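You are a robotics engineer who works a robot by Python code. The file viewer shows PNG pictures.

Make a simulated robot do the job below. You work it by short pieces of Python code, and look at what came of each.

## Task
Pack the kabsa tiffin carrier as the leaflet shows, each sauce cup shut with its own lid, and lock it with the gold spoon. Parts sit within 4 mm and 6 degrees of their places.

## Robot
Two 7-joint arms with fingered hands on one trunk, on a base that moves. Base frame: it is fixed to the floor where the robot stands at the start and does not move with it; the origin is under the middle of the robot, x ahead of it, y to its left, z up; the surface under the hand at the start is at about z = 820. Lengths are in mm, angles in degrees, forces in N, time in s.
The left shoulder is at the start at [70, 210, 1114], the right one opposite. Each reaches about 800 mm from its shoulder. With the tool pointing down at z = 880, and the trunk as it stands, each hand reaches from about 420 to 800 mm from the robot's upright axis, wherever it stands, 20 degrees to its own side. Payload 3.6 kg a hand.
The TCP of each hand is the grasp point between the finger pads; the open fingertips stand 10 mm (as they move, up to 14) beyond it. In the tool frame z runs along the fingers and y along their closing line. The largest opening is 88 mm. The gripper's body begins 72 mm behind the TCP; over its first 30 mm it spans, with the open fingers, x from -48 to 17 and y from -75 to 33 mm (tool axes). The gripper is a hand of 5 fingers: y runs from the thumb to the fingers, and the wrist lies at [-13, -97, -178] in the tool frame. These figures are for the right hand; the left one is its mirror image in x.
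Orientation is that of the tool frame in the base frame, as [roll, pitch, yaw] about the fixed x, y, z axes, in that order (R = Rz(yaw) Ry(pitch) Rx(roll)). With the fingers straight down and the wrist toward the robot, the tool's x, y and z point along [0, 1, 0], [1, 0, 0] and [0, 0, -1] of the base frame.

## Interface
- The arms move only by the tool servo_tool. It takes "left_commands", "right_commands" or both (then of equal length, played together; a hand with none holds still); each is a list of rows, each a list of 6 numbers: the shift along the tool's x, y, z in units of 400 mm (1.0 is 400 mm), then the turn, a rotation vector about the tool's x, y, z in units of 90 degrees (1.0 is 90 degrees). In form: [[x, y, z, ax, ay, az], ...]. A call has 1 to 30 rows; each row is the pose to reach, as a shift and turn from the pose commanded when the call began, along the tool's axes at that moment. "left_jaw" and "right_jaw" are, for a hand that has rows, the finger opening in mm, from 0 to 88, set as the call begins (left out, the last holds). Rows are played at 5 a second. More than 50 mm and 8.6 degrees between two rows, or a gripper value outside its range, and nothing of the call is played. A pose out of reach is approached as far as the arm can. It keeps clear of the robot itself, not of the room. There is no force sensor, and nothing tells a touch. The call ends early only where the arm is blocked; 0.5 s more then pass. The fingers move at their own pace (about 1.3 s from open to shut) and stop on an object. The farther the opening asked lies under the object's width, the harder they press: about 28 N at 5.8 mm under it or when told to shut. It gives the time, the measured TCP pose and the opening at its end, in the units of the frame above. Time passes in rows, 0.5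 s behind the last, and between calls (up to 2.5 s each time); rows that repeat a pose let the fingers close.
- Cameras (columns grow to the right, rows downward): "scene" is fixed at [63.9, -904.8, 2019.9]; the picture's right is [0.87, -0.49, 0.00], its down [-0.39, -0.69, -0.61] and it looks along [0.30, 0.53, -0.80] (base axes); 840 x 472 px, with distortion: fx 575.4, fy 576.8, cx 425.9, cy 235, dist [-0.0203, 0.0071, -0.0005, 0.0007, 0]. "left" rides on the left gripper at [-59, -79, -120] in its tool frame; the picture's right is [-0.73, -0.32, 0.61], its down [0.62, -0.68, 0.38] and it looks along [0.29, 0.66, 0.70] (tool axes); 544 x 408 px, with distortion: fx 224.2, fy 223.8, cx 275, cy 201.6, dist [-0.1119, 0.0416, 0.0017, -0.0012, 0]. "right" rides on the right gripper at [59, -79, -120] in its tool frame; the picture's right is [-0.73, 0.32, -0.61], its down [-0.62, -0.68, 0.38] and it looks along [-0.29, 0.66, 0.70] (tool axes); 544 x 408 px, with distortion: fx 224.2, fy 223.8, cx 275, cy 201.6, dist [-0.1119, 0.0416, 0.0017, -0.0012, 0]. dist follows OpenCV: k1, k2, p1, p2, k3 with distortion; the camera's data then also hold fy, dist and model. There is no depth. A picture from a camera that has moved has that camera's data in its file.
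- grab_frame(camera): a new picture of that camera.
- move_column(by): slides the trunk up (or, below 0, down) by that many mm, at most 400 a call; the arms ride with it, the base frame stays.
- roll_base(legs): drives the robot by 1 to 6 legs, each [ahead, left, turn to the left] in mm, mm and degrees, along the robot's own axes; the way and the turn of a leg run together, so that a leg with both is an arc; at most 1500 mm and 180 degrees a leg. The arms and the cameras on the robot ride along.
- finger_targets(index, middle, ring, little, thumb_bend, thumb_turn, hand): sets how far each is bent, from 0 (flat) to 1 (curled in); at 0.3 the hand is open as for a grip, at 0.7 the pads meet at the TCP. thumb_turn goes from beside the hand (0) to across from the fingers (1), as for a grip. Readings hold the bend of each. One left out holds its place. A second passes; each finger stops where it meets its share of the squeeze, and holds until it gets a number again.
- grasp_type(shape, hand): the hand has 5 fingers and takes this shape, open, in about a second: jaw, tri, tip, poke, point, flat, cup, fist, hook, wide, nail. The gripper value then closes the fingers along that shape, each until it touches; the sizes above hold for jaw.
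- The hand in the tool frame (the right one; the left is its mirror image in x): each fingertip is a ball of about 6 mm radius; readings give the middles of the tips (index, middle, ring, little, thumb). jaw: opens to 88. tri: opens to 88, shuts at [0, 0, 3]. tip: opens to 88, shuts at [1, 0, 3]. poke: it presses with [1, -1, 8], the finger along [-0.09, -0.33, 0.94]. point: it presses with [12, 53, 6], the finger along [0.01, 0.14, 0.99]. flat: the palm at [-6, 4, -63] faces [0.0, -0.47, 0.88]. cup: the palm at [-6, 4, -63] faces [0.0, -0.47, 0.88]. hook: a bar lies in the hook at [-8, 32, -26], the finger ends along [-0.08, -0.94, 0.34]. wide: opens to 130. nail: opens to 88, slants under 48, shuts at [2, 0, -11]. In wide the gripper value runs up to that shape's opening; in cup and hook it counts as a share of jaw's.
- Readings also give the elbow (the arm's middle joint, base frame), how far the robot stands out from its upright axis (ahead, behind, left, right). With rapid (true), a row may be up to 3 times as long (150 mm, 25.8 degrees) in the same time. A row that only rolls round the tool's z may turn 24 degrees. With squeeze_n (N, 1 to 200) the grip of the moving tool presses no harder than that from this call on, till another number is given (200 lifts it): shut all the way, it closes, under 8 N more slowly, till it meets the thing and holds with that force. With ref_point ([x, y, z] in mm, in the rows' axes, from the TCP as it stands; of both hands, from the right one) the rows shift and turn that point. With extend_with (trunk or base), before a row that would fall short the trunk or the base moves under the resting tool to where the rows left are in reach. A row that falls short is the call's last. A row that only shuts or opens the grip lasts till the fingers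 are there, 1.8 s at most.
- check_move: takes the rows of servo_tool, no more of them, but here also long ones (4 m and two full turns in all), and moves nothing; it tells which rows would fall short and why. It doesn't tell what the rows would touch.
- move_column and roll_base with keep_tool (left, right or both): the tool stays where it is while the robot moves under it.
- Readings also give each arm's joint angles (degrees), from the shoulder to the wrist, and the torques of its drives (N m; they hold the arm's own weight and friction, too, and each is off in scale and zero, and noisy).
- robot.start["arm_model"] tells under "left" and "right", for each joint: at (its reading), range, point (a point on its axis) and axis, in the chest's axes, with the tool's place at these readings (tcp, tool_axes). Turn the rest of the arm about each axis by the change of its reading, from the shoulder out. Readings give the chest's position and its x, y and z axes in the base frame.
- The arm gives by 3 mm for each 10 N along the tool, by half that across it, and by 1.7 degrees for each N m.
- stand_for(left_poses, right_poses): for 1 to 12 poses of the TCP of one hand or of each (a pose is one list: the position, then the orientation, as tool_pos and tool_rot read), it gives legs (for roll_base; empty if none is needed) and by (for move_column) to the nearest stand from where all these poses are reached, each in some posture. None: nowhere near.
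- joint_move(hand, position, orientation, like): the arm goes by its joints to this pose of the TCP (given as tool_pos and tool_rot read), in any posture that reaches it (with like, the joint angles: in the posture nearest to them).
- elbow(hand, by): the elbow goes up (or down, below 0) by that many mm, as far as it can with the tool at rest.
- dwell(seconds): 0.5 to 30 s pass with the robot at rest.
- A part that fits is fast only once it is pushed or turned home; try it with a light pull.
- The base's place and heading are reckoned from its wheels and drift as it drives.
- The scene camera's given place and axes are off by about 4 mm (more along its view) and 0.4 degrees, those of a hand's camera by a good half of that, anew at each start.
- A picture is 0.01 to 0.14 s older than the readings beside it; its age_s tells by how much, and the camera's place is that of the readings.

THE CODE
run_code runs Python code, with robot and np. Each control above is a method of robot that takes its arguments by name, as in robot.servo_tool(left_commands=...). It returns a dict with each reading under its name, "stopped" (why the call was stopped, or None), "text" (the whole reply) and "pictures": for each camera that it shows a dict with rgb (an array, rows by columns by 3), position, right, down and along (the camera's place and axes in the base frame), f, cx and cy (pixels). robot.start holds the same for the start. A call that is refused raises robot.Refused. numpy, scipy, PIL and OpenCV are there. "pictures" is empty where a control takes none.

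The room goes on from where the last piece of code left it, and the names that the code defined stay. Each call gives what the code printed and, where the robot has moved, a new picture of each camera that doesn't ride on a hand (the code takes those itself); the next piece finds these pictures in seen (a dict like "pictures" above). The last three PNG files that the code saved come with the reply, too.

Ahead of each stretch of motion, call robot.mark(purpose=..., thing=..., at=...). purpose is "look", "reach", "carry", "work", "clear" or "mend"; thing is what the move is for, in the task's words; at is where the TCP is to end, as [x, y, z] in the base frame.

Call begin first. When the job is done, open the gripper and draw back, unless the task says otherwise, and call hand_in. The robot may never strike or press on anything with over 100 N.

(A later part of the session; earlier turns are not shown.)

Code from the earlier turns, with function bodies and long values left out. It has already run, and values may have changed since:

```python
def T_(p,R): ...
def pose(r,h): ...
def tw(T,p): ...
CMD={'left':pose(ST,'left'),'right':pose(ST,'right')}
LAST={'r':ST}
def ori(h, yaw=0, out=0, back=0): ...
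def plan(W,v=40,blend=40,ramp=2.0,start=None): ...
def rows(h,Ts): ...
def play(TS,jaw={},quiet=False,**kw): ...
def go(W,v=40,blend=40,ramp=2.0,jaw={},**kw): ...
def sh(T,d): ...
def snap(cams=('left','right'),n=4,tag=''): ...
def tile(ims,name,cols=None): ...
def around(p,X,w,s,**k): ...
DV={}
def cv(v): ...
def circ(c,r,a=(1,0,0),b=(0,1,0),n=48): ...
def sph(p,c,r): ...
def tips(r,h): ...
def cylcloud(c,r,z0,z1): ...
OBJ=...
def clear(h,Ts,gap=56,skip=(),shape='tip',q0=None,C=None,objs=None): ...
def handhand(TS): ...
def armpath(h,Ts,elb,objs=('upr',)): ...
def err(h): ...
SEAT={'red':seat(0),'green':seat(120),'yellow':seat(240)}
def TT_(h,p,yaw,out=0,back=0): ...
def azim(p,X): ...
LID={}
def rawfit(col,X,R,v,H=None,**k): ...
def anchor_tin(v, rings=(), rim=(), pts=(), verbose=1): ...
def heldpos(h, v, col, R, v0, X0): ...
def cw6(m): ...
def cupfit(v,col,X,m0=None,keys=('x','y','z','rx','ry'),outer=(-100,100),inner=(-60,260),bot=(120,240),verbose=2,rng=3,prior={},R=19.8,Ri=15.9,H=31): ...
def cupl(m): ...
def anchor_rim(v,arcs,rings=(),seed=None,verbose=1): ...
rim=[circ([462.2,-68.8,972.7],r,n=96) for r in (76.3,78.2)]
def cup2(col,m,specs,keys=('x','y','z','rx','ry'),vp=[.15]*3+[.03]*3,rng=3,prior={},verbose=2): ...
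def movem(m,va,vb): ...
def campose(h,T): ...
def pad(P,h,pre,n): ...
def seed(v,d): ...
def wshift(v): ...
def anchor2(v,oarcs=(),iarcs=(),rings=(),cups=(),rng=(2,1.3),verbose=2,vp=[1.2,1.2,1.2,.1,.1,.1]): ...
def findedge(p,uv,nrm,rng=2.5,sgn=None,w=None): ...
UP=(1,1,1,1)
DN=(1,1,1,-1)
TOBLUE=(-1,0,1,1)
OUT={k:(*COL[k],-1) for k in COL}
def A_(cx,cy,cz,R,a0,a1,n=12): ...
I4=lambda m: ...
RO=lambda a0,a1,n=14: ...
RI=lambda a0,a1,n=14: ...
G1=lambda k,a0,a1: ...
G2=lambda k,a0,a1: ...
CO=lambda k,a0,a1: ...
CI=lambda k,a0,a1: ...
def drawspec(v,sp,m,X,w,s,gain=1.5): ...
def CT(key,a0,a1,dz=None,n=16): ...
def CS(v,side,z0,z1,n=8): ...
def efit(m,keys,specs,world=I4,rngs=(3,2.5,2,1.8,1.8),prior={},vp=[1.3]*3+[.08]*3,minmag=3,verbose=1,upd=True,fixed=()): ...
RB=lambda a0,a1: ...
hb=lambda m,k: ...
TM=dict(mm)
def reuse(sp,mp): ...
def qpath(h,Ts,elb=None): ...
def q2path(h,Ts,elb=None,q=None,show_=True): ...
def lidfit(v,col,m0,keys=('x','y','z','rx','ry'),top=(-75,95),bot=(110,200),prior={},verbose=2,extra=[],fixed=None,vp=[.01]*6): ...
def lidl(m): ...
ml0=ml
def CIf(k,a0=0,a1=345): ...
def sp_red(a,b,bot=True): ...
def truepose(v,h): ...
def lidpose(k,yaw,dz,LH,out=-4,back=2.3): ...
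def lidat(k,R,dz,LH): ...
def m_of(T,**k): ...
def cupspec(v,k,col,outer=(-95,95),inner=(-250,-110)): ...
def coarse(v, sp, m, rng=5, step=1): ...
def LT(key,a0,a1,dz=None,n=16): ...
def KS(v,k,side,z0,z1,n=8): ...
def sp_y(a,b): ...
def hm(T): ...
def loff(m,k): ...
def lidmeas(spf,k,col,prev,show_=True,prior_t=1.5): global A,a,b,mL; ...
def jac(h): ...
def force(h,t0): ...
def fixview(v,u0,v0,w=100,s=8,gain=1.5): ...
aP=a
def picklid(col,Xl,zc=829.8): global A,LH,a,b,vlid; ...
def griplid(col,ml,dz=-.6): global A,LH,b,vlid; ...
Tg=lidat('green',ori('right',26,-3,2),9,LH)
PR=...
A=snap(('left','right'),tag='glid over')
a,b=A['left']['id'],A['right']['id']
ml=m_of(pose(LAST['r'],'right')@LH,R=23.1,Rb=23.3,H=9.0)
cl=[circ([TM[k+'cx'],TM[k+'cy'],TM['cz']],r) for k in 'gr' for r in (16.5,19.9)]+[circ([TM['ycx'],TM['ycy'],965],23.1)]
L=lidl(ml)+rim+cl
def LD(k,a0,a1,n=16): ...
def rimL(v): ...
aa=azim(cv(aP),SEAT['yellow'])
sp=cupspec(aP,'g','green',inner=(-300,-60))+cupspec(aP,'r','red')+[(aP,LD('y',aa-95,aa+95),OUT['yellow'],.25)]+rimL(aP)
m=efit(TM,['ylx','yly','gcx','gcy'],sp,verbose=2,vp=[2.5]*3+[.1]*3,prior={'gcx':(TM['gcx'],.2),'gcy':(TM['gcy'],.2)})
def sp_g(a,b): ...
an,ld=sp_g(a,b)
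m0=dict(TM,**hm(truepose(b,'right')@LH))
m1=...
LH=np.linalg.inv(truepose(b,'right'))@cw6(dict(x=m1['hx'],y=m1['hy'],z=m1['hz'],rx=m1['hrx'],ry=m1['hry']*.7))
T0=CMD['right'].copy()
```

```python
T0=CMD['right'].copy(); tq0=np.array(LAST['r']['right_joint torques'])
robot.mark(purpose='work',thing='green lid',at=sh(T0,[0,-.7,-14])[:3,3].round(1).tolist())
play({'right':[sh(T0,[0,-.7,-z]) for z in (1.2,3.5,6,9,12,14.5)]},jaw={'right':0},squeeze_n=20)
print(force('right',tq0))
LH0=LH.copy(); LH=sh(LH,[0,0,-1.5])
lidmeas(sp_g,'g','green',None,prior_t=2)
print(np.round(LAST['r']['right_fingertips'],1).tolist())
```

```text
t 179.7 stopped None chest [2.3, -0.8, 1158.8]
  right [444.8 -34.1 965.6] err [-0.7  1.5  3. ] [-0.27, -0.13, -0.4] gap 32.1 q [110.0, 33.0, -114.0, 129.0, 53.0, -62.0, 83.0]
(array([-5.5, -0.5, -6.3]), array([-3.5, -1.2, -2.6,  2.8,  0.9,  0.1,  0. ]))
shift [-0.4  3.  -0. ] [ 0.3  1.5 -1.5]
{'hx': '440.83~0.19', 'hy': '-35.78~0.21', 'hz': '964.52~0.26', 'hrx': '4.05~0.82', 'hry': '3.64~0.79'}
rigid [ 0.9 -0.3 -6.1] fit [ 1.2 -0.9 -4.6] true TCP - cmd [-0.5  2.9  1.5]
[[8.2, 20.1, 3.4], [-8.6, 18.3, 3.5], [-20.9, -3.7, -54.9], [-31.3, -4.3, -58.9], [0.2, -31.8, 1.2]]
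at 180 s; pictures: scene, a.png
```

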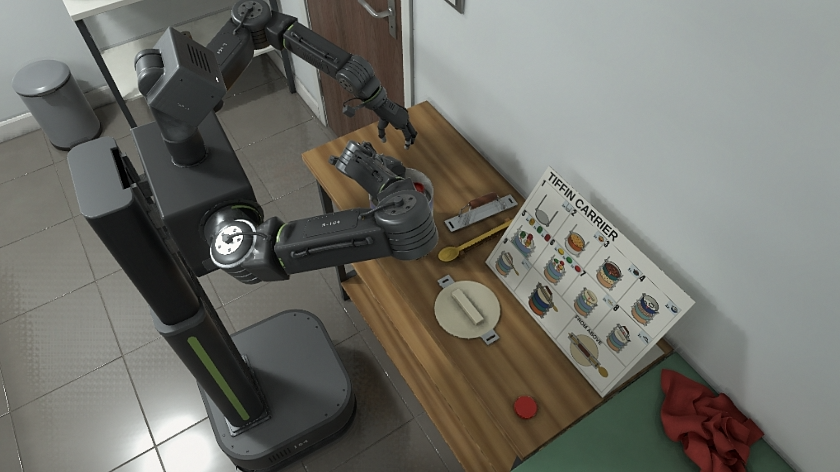

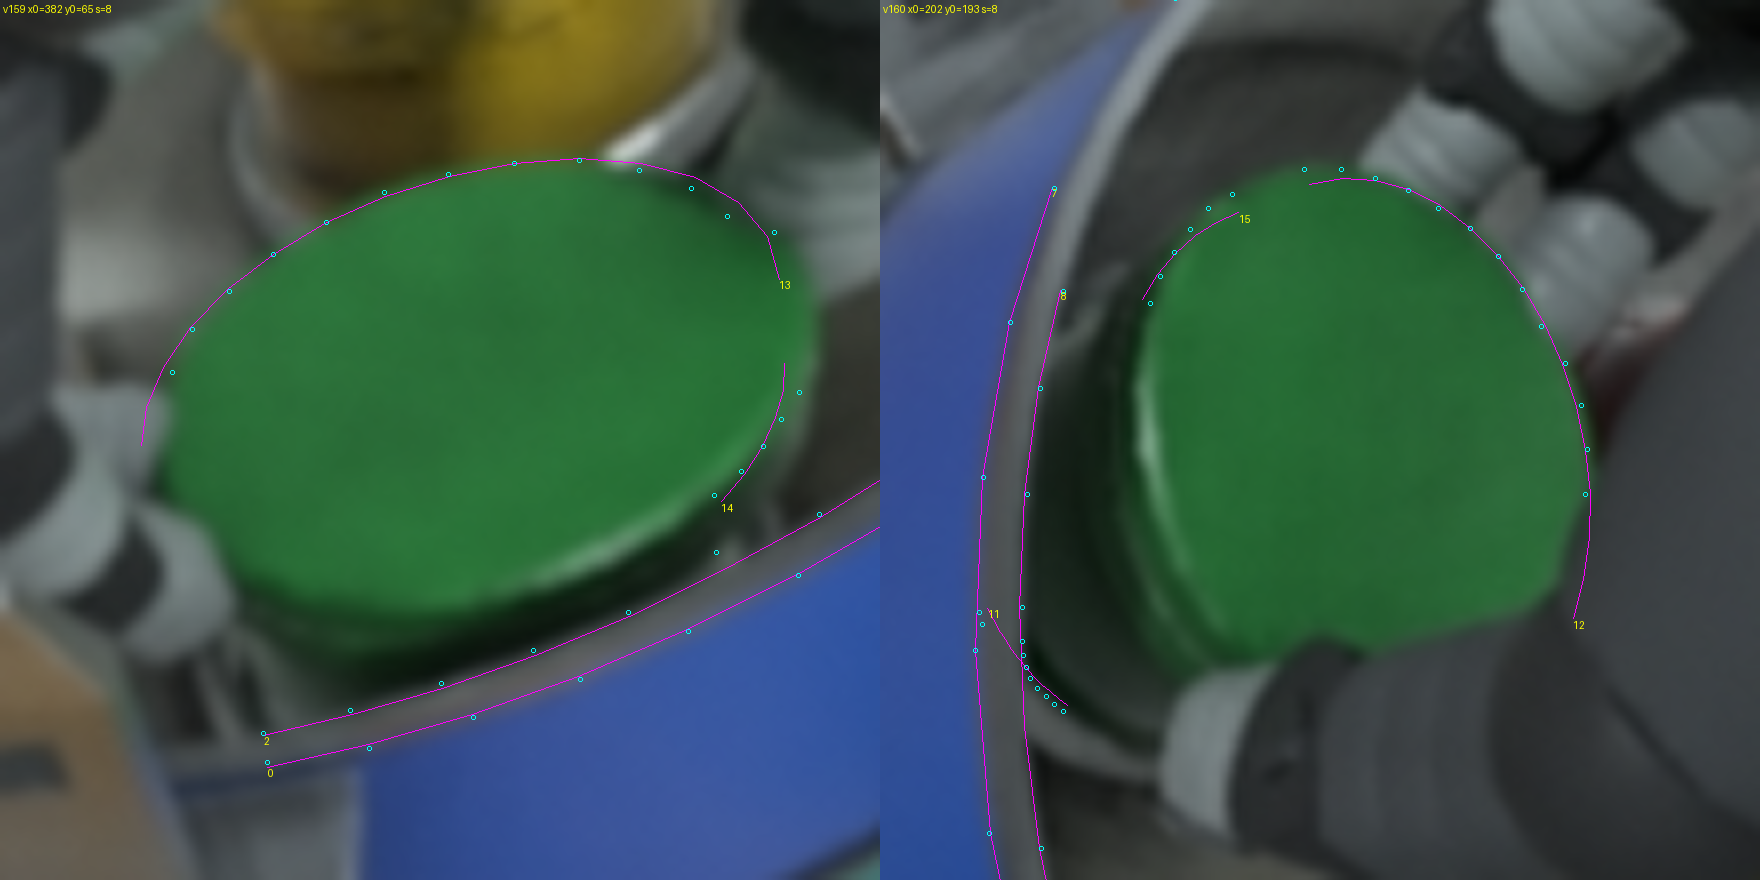

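```python
an,ld=sp_g(a,b); an=an[:-1]
DV[a]=DV[157].copy(); DV[b]=DV[158].copy()
efit(TM,[],an,verbose=2,vp=[2.5]*3+[.1]*3)
az=azim(cv(b),SEAT['green']); aa=azim(cv(a),SEAT['green'])
ld=[(b,LT('lR',az-55,az+95),OUT['green'],.25),(a,LT('lR',aa-30,aa+70),OUT['green'],.25),(a,LT('lR',aa-120,aa-80,n=6),OUT['green'],.25),(a,LT('lR',aa+150,aa+215),DN,.5),(b,LT('lR',az+120,az+200),DN,.5)]
m0=dict(TM,hx=439.1,hy=-34.2,hz=965,hrx=0,hry=0)
m1=efit(m0,['hx','hy','hz','hrx','hry'],ld[:3],prior={'hrx':(0,4),'hry':(0,4)},fixed=(a,b),verbose=2,rngs=(4,3,2.5,2,1.8))
print(loff(m1,'g'))
mh=dict(x=439.1,y=-34.2,z=965,rx=0,ry=0,R=23.1,Rb=23.3,H=9)
tile([drawspec(v,an+ld,m1,SEAT['green']+[0,0,30],110,8,gain=2) for v in (a,b)]+[around(cv(v),SEAT['green']+[0,0,30],110,8,gain=2,lines=lidl(mh)+rim) for v in (a,b)],'a.png',2)
```

```text
{}
0:v159:10:-0.12 1:v159:1:-0.19 2:v159:10:0.22 3:v159:8:0.21 4:v159:14:-0.20 5:v159:6:0.13 6:v160:16:0.07 7:v160:9:-0.02 8:v160:13:-0.09 9:v160:14:-0.25 10:v160:10:-0.01
159 [0.0, 0.04, -0.02] [-0.4  3.  -0. ]
160 [-0.06, -0.02, -0.02] [ 0.3  1.4 -1.5]
{'hx': '438.76~0.09', 'hy': '-33.59~0.26', 'hz': '964.36~0.18', 'hrx': '-1.96~0.92', 'hry': '-1.79~0.66'}
0:v160:13:0.03 1:v159:16:-0.05 2:v159:6:0.01
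[-0.   0.4 -4.7]
at 180 s; pictures: a.png
```

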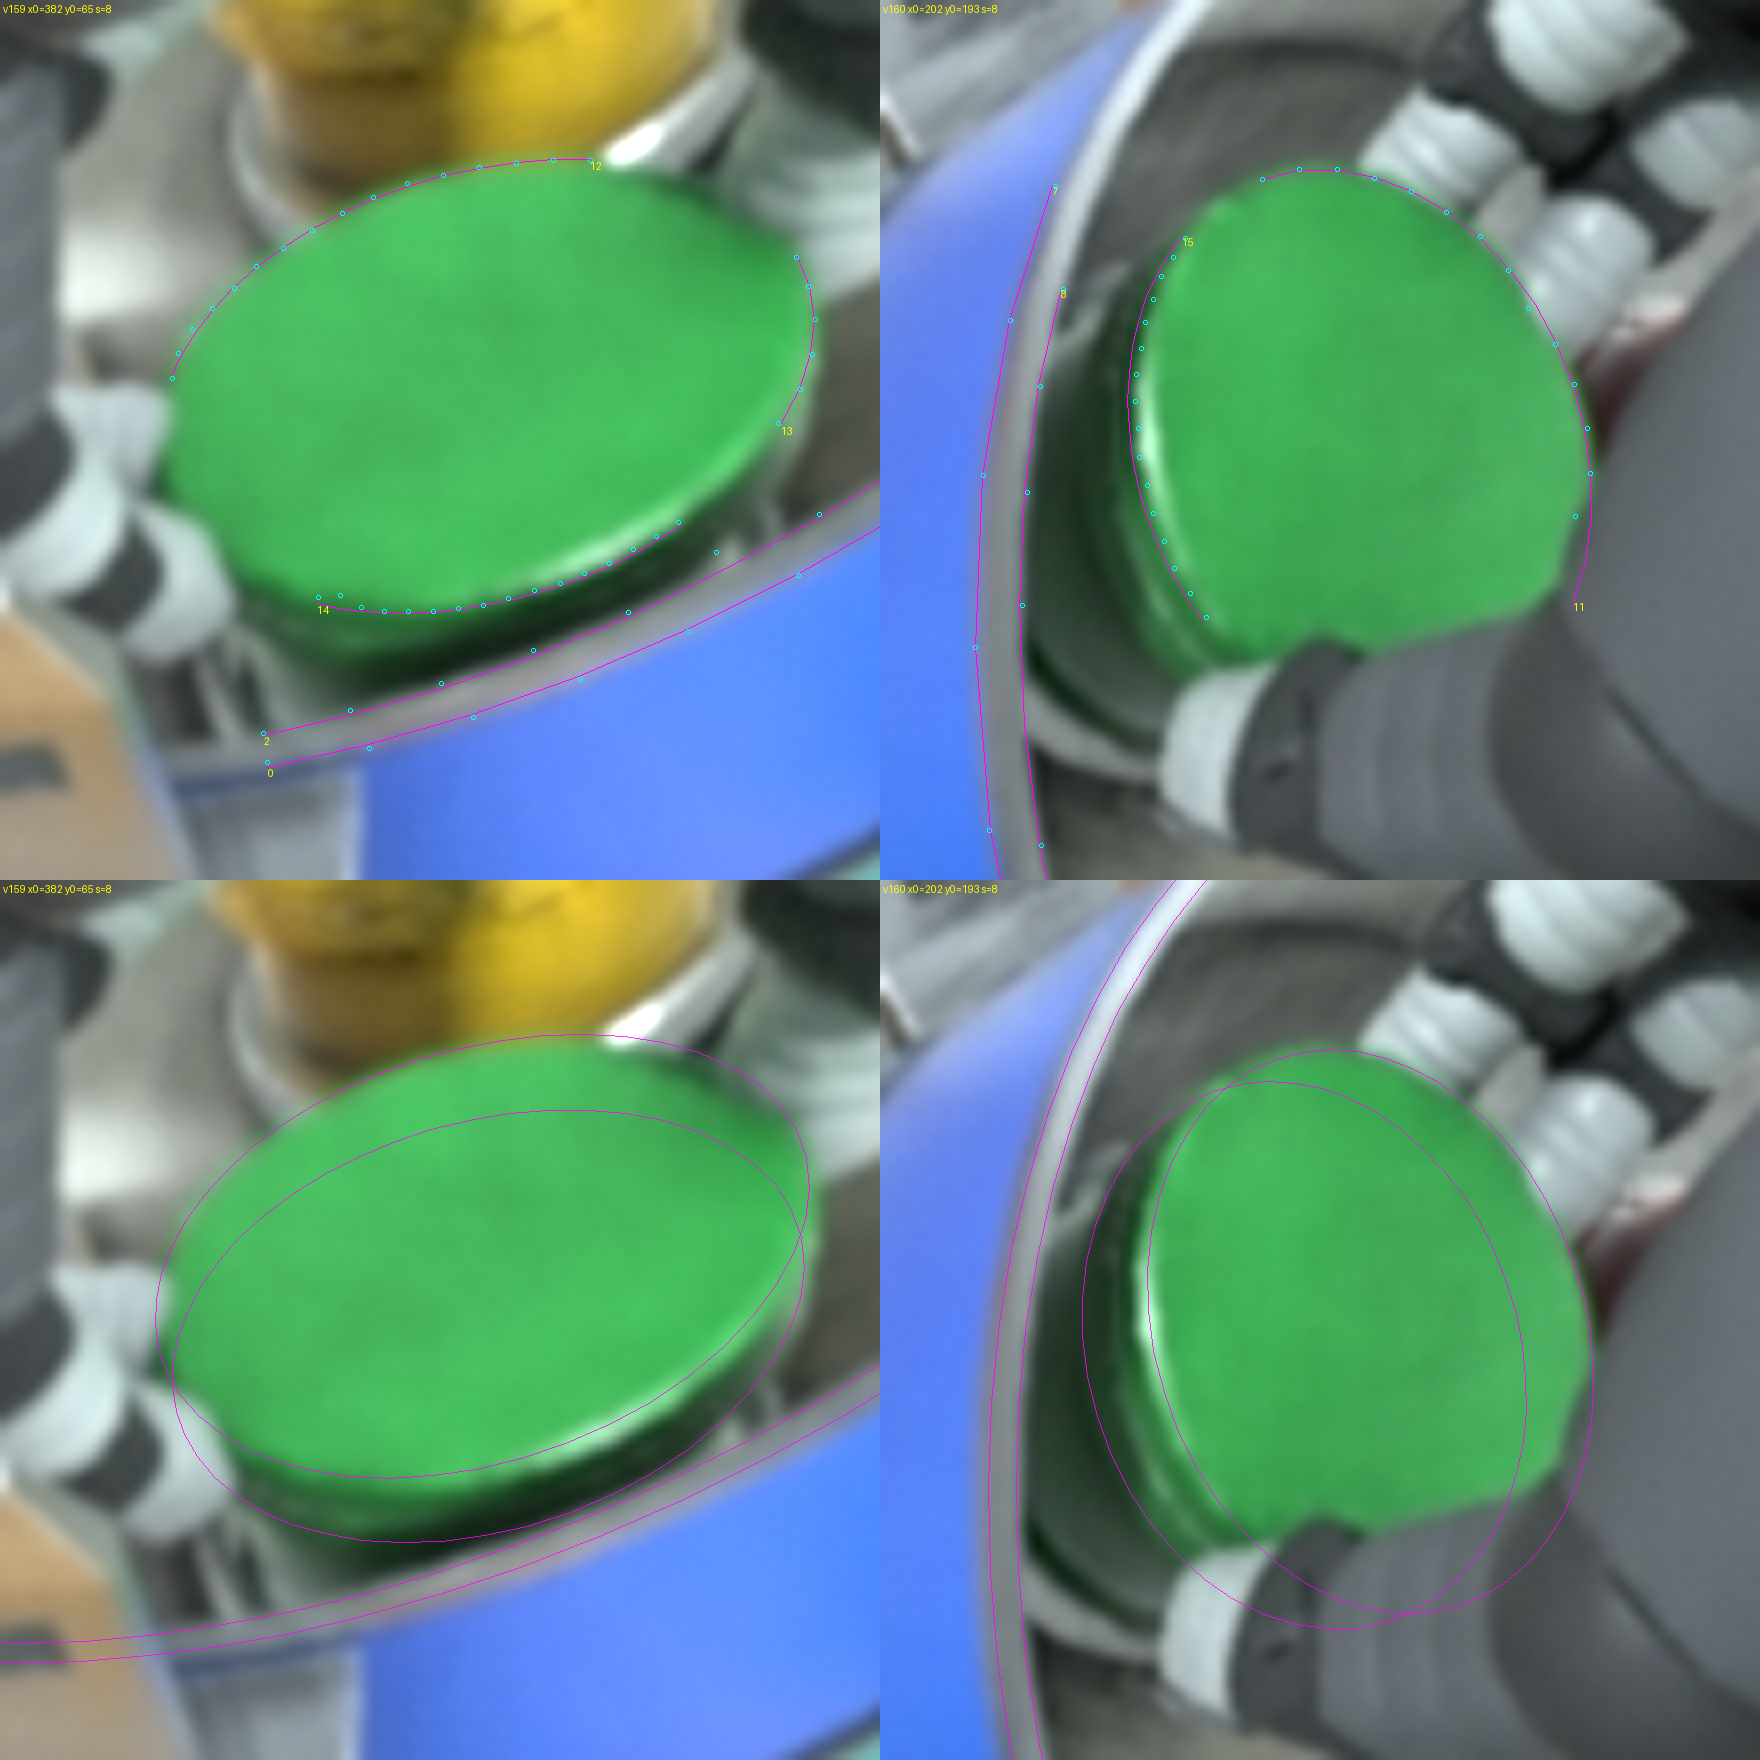

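```python
vp_=(a,b); T3=CMD['right'].copy()
play({'right':[sh(T3,[0,0,z]) for z in (4,8,11,13)]},jaw={'right':0},squeeze_n=14)
A=snap(('left','right'),n=8,tag='glid pull'); a,b=A['left']['id'],A['right']['id']; DV[a]=DV[vp_[0]].copy(); DV[b]=DV[vp_[1]].copy()
tile([fixview(vp_[0],388,70,gain=2.5),fixview(a,388,70,gain=2.5),fixview(vp_[1],198,200,gain=2.8),fixview(b,198,200,gain=2.8)],'a.png',2)
```

```text
t 180.8 stopped None chest [4.4, 0.5, 1160.8]
  right [444.  -35.4 973. ] err [-1.5  0.2 -2.6] [-0.27, -0.13, -0.4] gap 32.8 q [111.0, 34.0, -114.0, 130.0, 54.0, -62.0, 82.0]
at 181 s; pictures: scene, a.png
```

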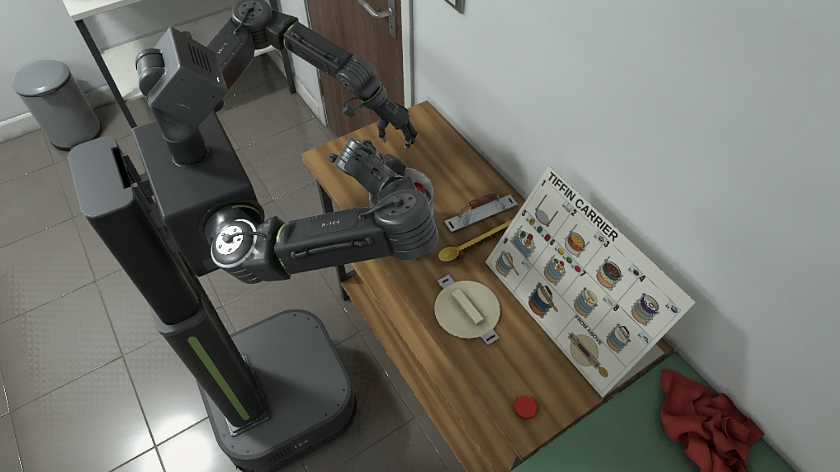

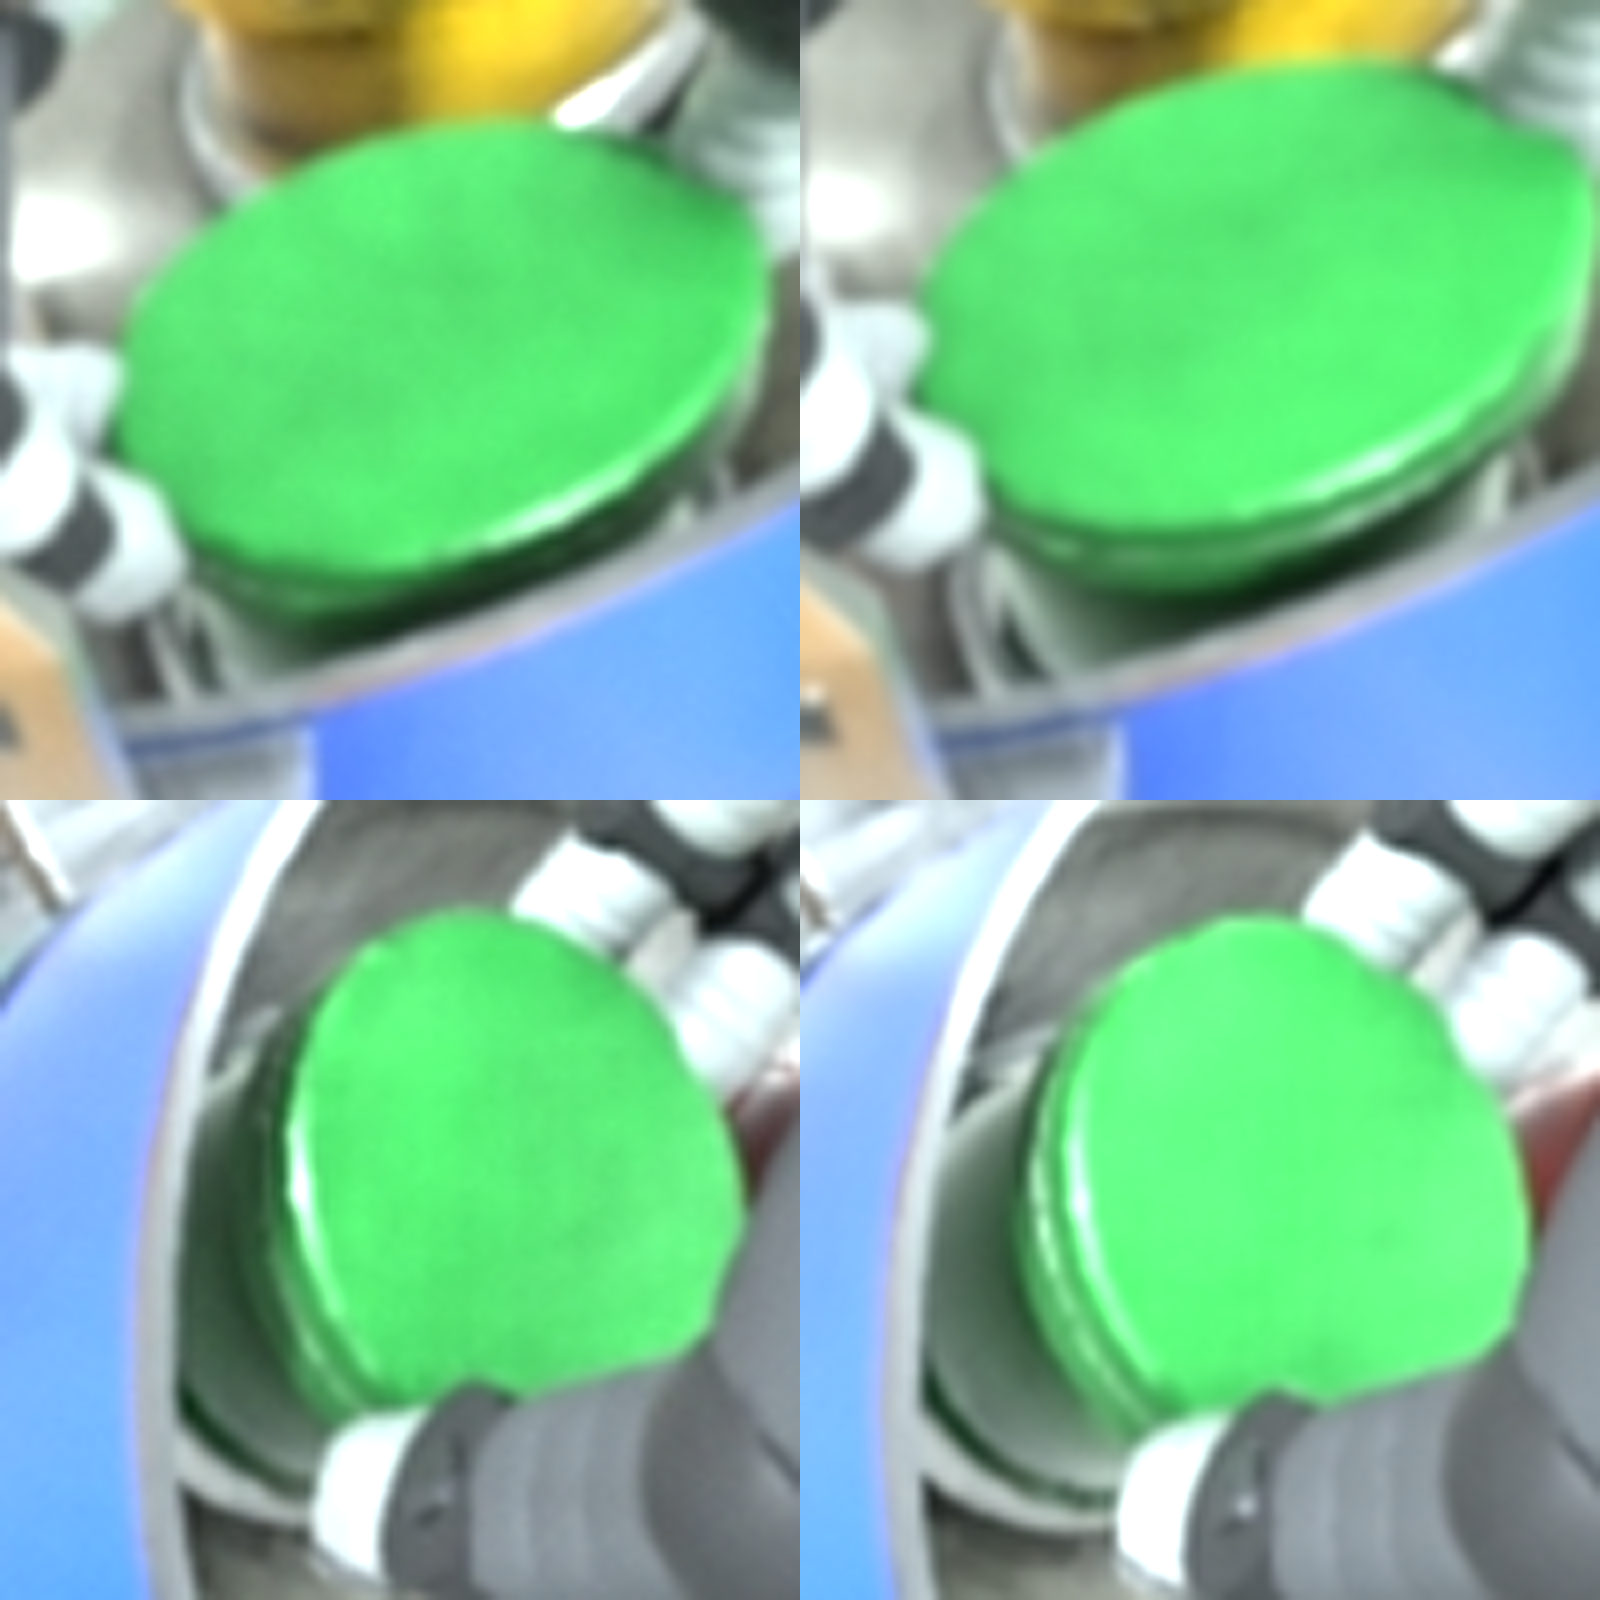

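```python
tile([fixview(157,388,70,gain=2.5),fixview(a,388,70,gain=2.5),fixview(158,198,200,gain=2.8),fixview(b,198,200,gain=2.8)],'a.png',2)
```

```text
at 181 s; pictures: a.png
```

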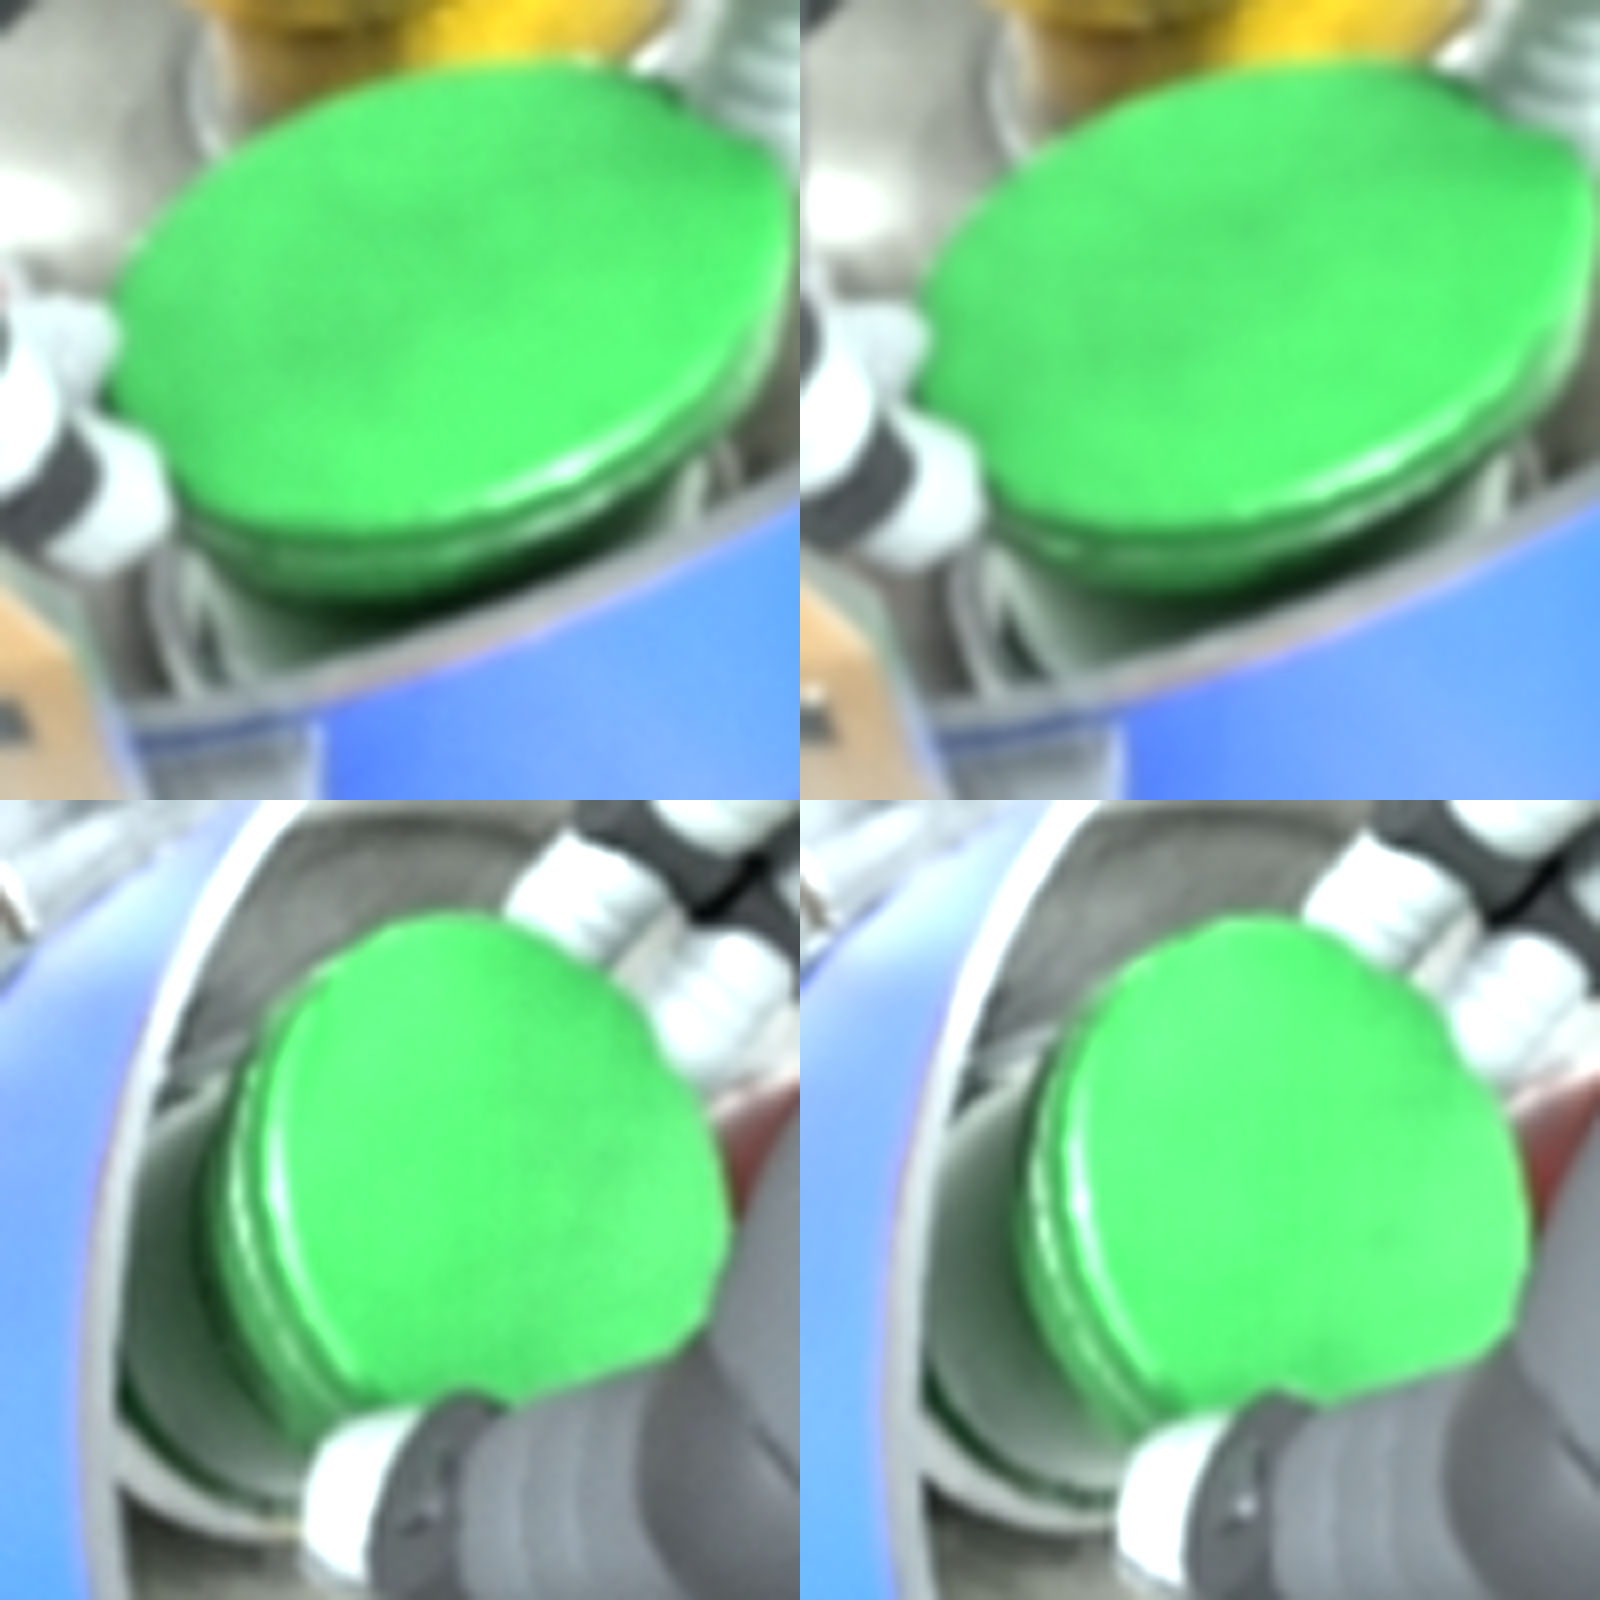

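```python
T5=CMD['right'].copy(); Td=sh(T5,[0,0,-6.6])
rdl=np.array([LID['red']['x'],LID['red']['y']])
WR_=[sh(Td,[0,0,55]),TT_('right',[465,-90,1058],26),TT_('right',[520,-230,1055],26),TT_('right',[525,-460,950],26,-3,1),TT_('right',[*rdl,890],26,-3,2),TT_('right',[*rdl,865],26,-3,2)]
PR=plan({'right':WR_},v=45,blend=[22,30,60,60,20,0],start={'right':Td})['right']
OBJ['green']=np.r_[cylcloud(SEAT['green'],19.8,930,956),cylcloud(SEAT['green'],23.3,956,965)]
clear('right',[Td]+PR+[sh(PR[-1],[0,0,-35])],gap=63,shape='tri',skip=('green',)); q2path('right',PR); armpath('right',PR,1085,('upr','leaf')); handhand({'left':[CMD['left']]*len(PR),'right':PR})
r=robot.check_move(right_commands=rows('right',PR)); print(r['text'][:60]); assert r['text'].startswith('every')
play({'right':[sh(T5,[0,0,-3.3]),Td]})
A=snap(('left',),tag='glid down'); a1=A['left']['id']; DV[a1]=DV[a].copy()
tile([fixview(vp_[0],388,70,gain=2),fixview(a1,388,70,gain=2)],'a.png',2)
```

```text
right 13:index/blue 15:index/blue . . . . . . . . . . . . . . . . . .
34/m15 35/m15 42/m17 49/m20 56/m22 61/m25 65/m26 70/m27 74/m29 77/m31 80/m32 81/m32 82/m31 84/m31 84/m31 83/m27 80/m18 79/m15 end [87, 79, -115, 52, 149, -49, -80]
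right 1085 115 142 163 174 177 185 196 208 223 243 268 263 264 269 277 285 283 277
[75, 71, 87, 120, 158, 199, 242, 284, 321, 360, 400, 441, 483, 524, 566, 608, 633, 635]
every row is in reach
right fingertips at the last pose, as 
t 181.6 stopped None chest [3.9, 0.6, 1160.9]
  right [446.5 -35.6 968.2] err [ 1.   0.  -0.8] [-0.27, -0.13, -0.3] gap 32.8 q [110.0, 34.0, -114.0, 129.0, 53.0, -62.0, 83.0]
at 182 s; pictures: scene, a.png
```

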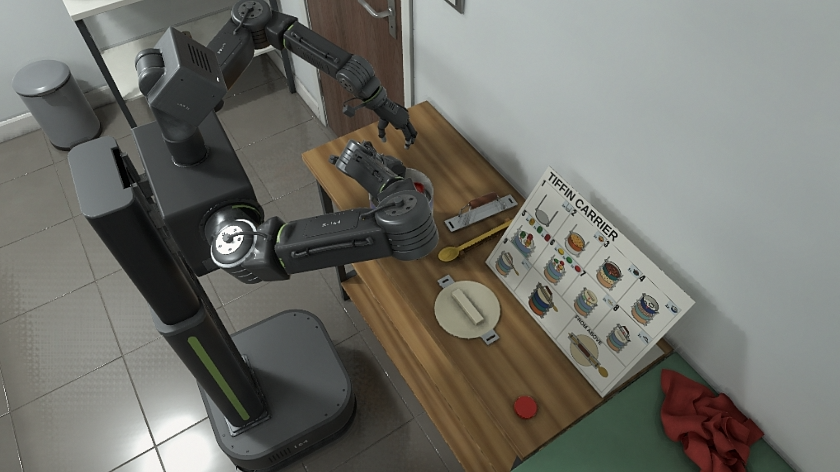

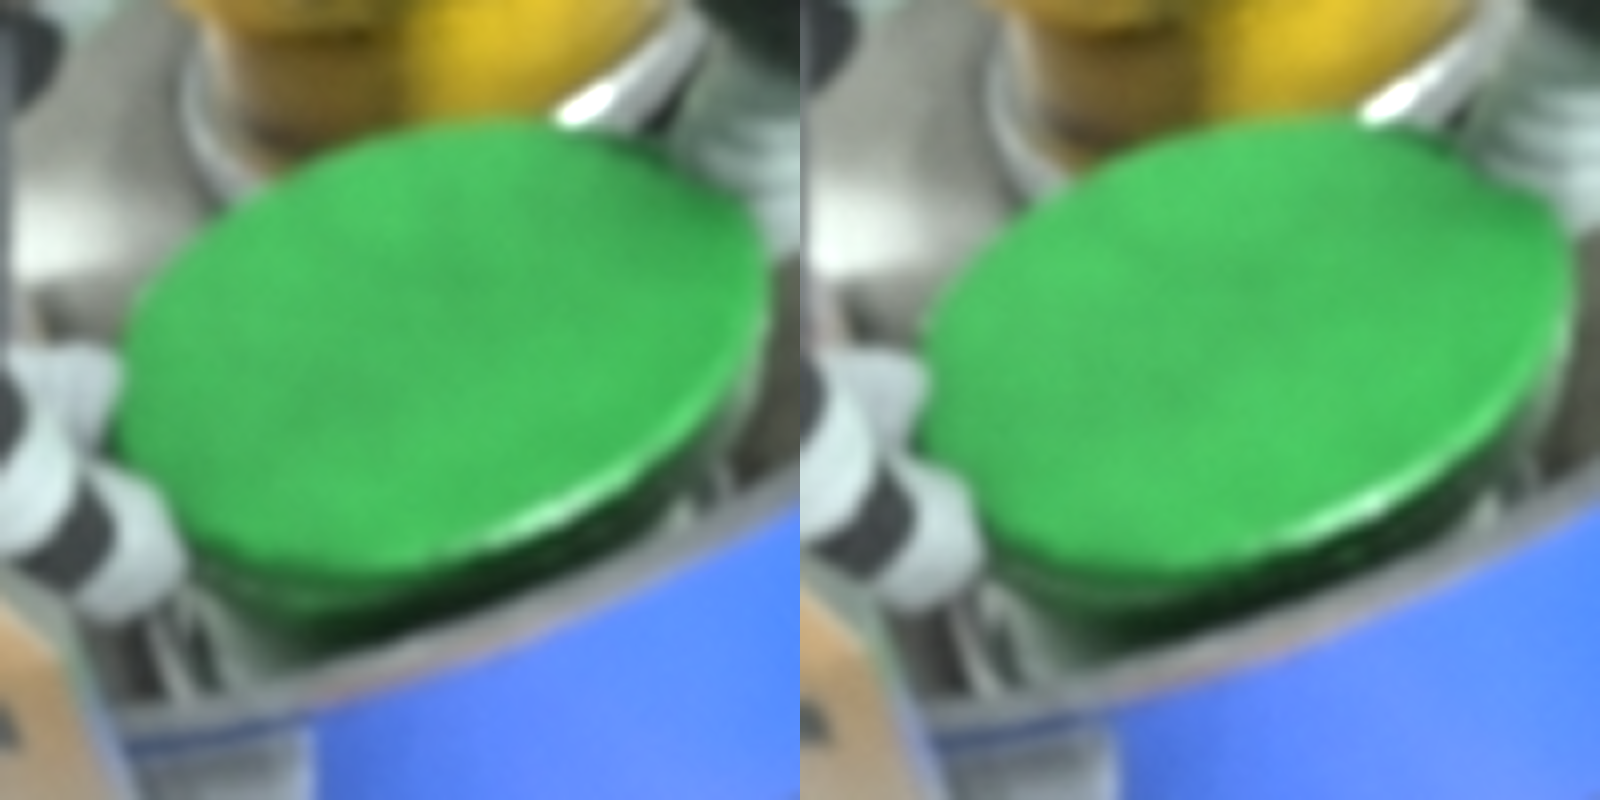

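```python
robot.mark(purpose='clear',thing='green lid',at=sh(Td,[0,0,55])[:3,3].round(1).tolist())
play({'right':[Td]*2},jaw={'right':62},quiet=True)
robot.mark(purpose='reach',thing='red lid',at=[*rdl.round(1).tolist(),830.0])
play({'right':PR})
A=snap(('left','right'),tag='over red lid'); a,b=A['left']['id'],A['right']['id']; DV[a]=DV[a1].copy(); aP=a
Xl=rawfit('red',[*rdl,828.5],23.1,b); print('lid',Xl)
ml,_=lidfit(b,'red',dict(ml0,x=Xl[0],y=Xl[1],z=828.6,R=23.1,H=9.0),keys=('x','y','z'),top=(-80,95),bot=(110,240))
tile([around(cv(a),[462,-68,955],225,4),around(cv(b),Xl,150,6,lines=lidl(ml))],'a.png')
```

```text
t 188.3 stopped None chest [3.1, -1.3, 1165.1]
  right [ 463.5 -619.6  864.5] err [-1.9 -0.3 -0.5] [0.0, 0.23, -0.11] gap 61.6 q [86.0, 80.0, -114.0, 54.0, 149.0, -48.0, -80.0]
lid [ 464.2 -618.9  828.5]
{'x': '465.31~0.46', 'y': '-619.04~0.19', 'z': '827.34~0.66'}
0:v165:20:-0.04 1:v165:14:0.09
at 188 s; pictures: scene, a.png
```

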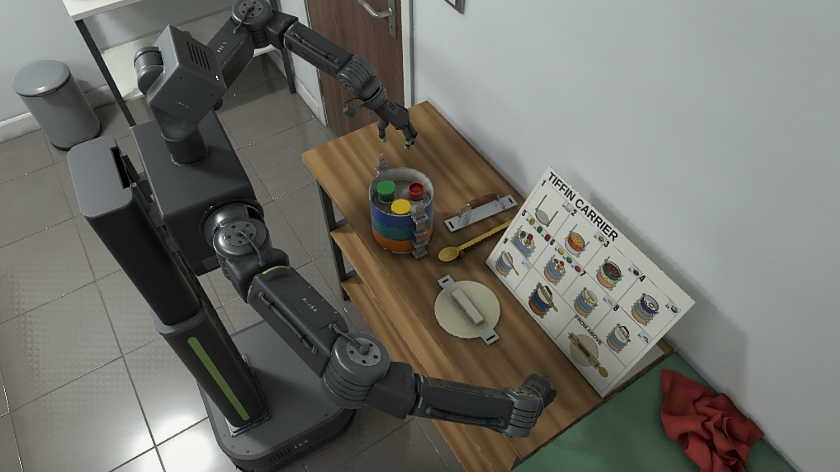

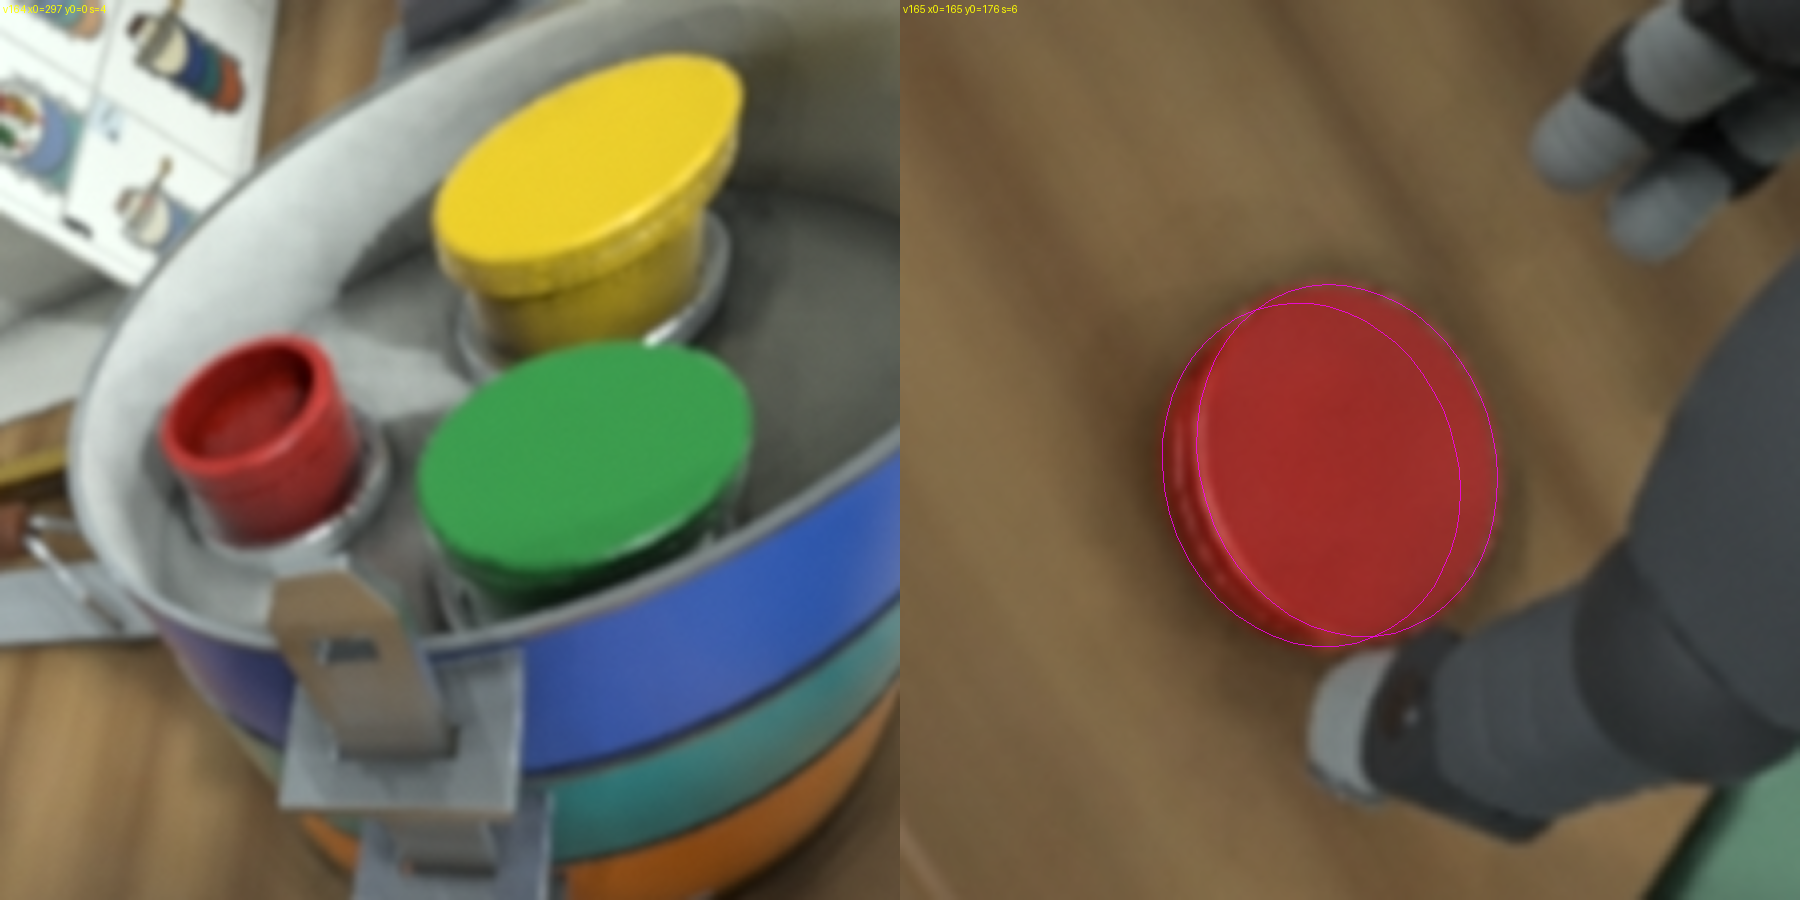

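```python
Xl=np.array([464.8,-619.0,828.5])
R=CMD['right'][:3,:3]; e=err('right')
tgt=np.r_[Xl[:2]-(R@[0.3,-1.2,0])[:2]-.7*e[:2],829.7]
go({'right':[T_(tgt,R)]},v=13,ramp=1.5,jaw={'right':55})
A=snap(('right',),tag='at red lid'); b=A['right']['id']
ml,_=lidfit(b,'red',dict(ml0,x=Xl[0],y=Xl[1],z=828.0,R=23.1,H=9.0),keys=('x','y','z'),top=(-55,95),bot=(110,215))
X=rawfit('red',Xl,23.1,b); Ti=np.linalg.inv(pose(LAST['r'],'right')); print('in tool',tw(Ti,X),tw(Ti,[ml['x'],ml['y'],ml['z']]))
tp=tips(LAST['r'],'right'); print(tp[[0,1,4],2])
around(cv(b),X,150,6,lines=lidl(ml)+[sph(cv(b),tp[i],6) for i in (0,1,4)],gain=1.7).save('a.png')
```

```text
t 189.7 stopped None chest [2.7, -0.9, 1161.0]
  right [ 466.1 -617.8  830.2] err [-1.3  0.7  0.5] [-0.09, 0.18, -0.11] gap 53.6 q [78.0, 76.0, -111.0, 49.0, 155.0, -47.0, -85.0]
{'x': '465.94~0.50', 'y': '-618.31~0.16', 'z': '828.27~0.59'}
0:v166:17:0.02 1:v166:14:0.07
in tool [[-0.  -0.7  1.7]] [[-0.3 -0.4  1.9]]
[828.9 828.6 827.5]
at 190 s; pictures: scene, a.png
```

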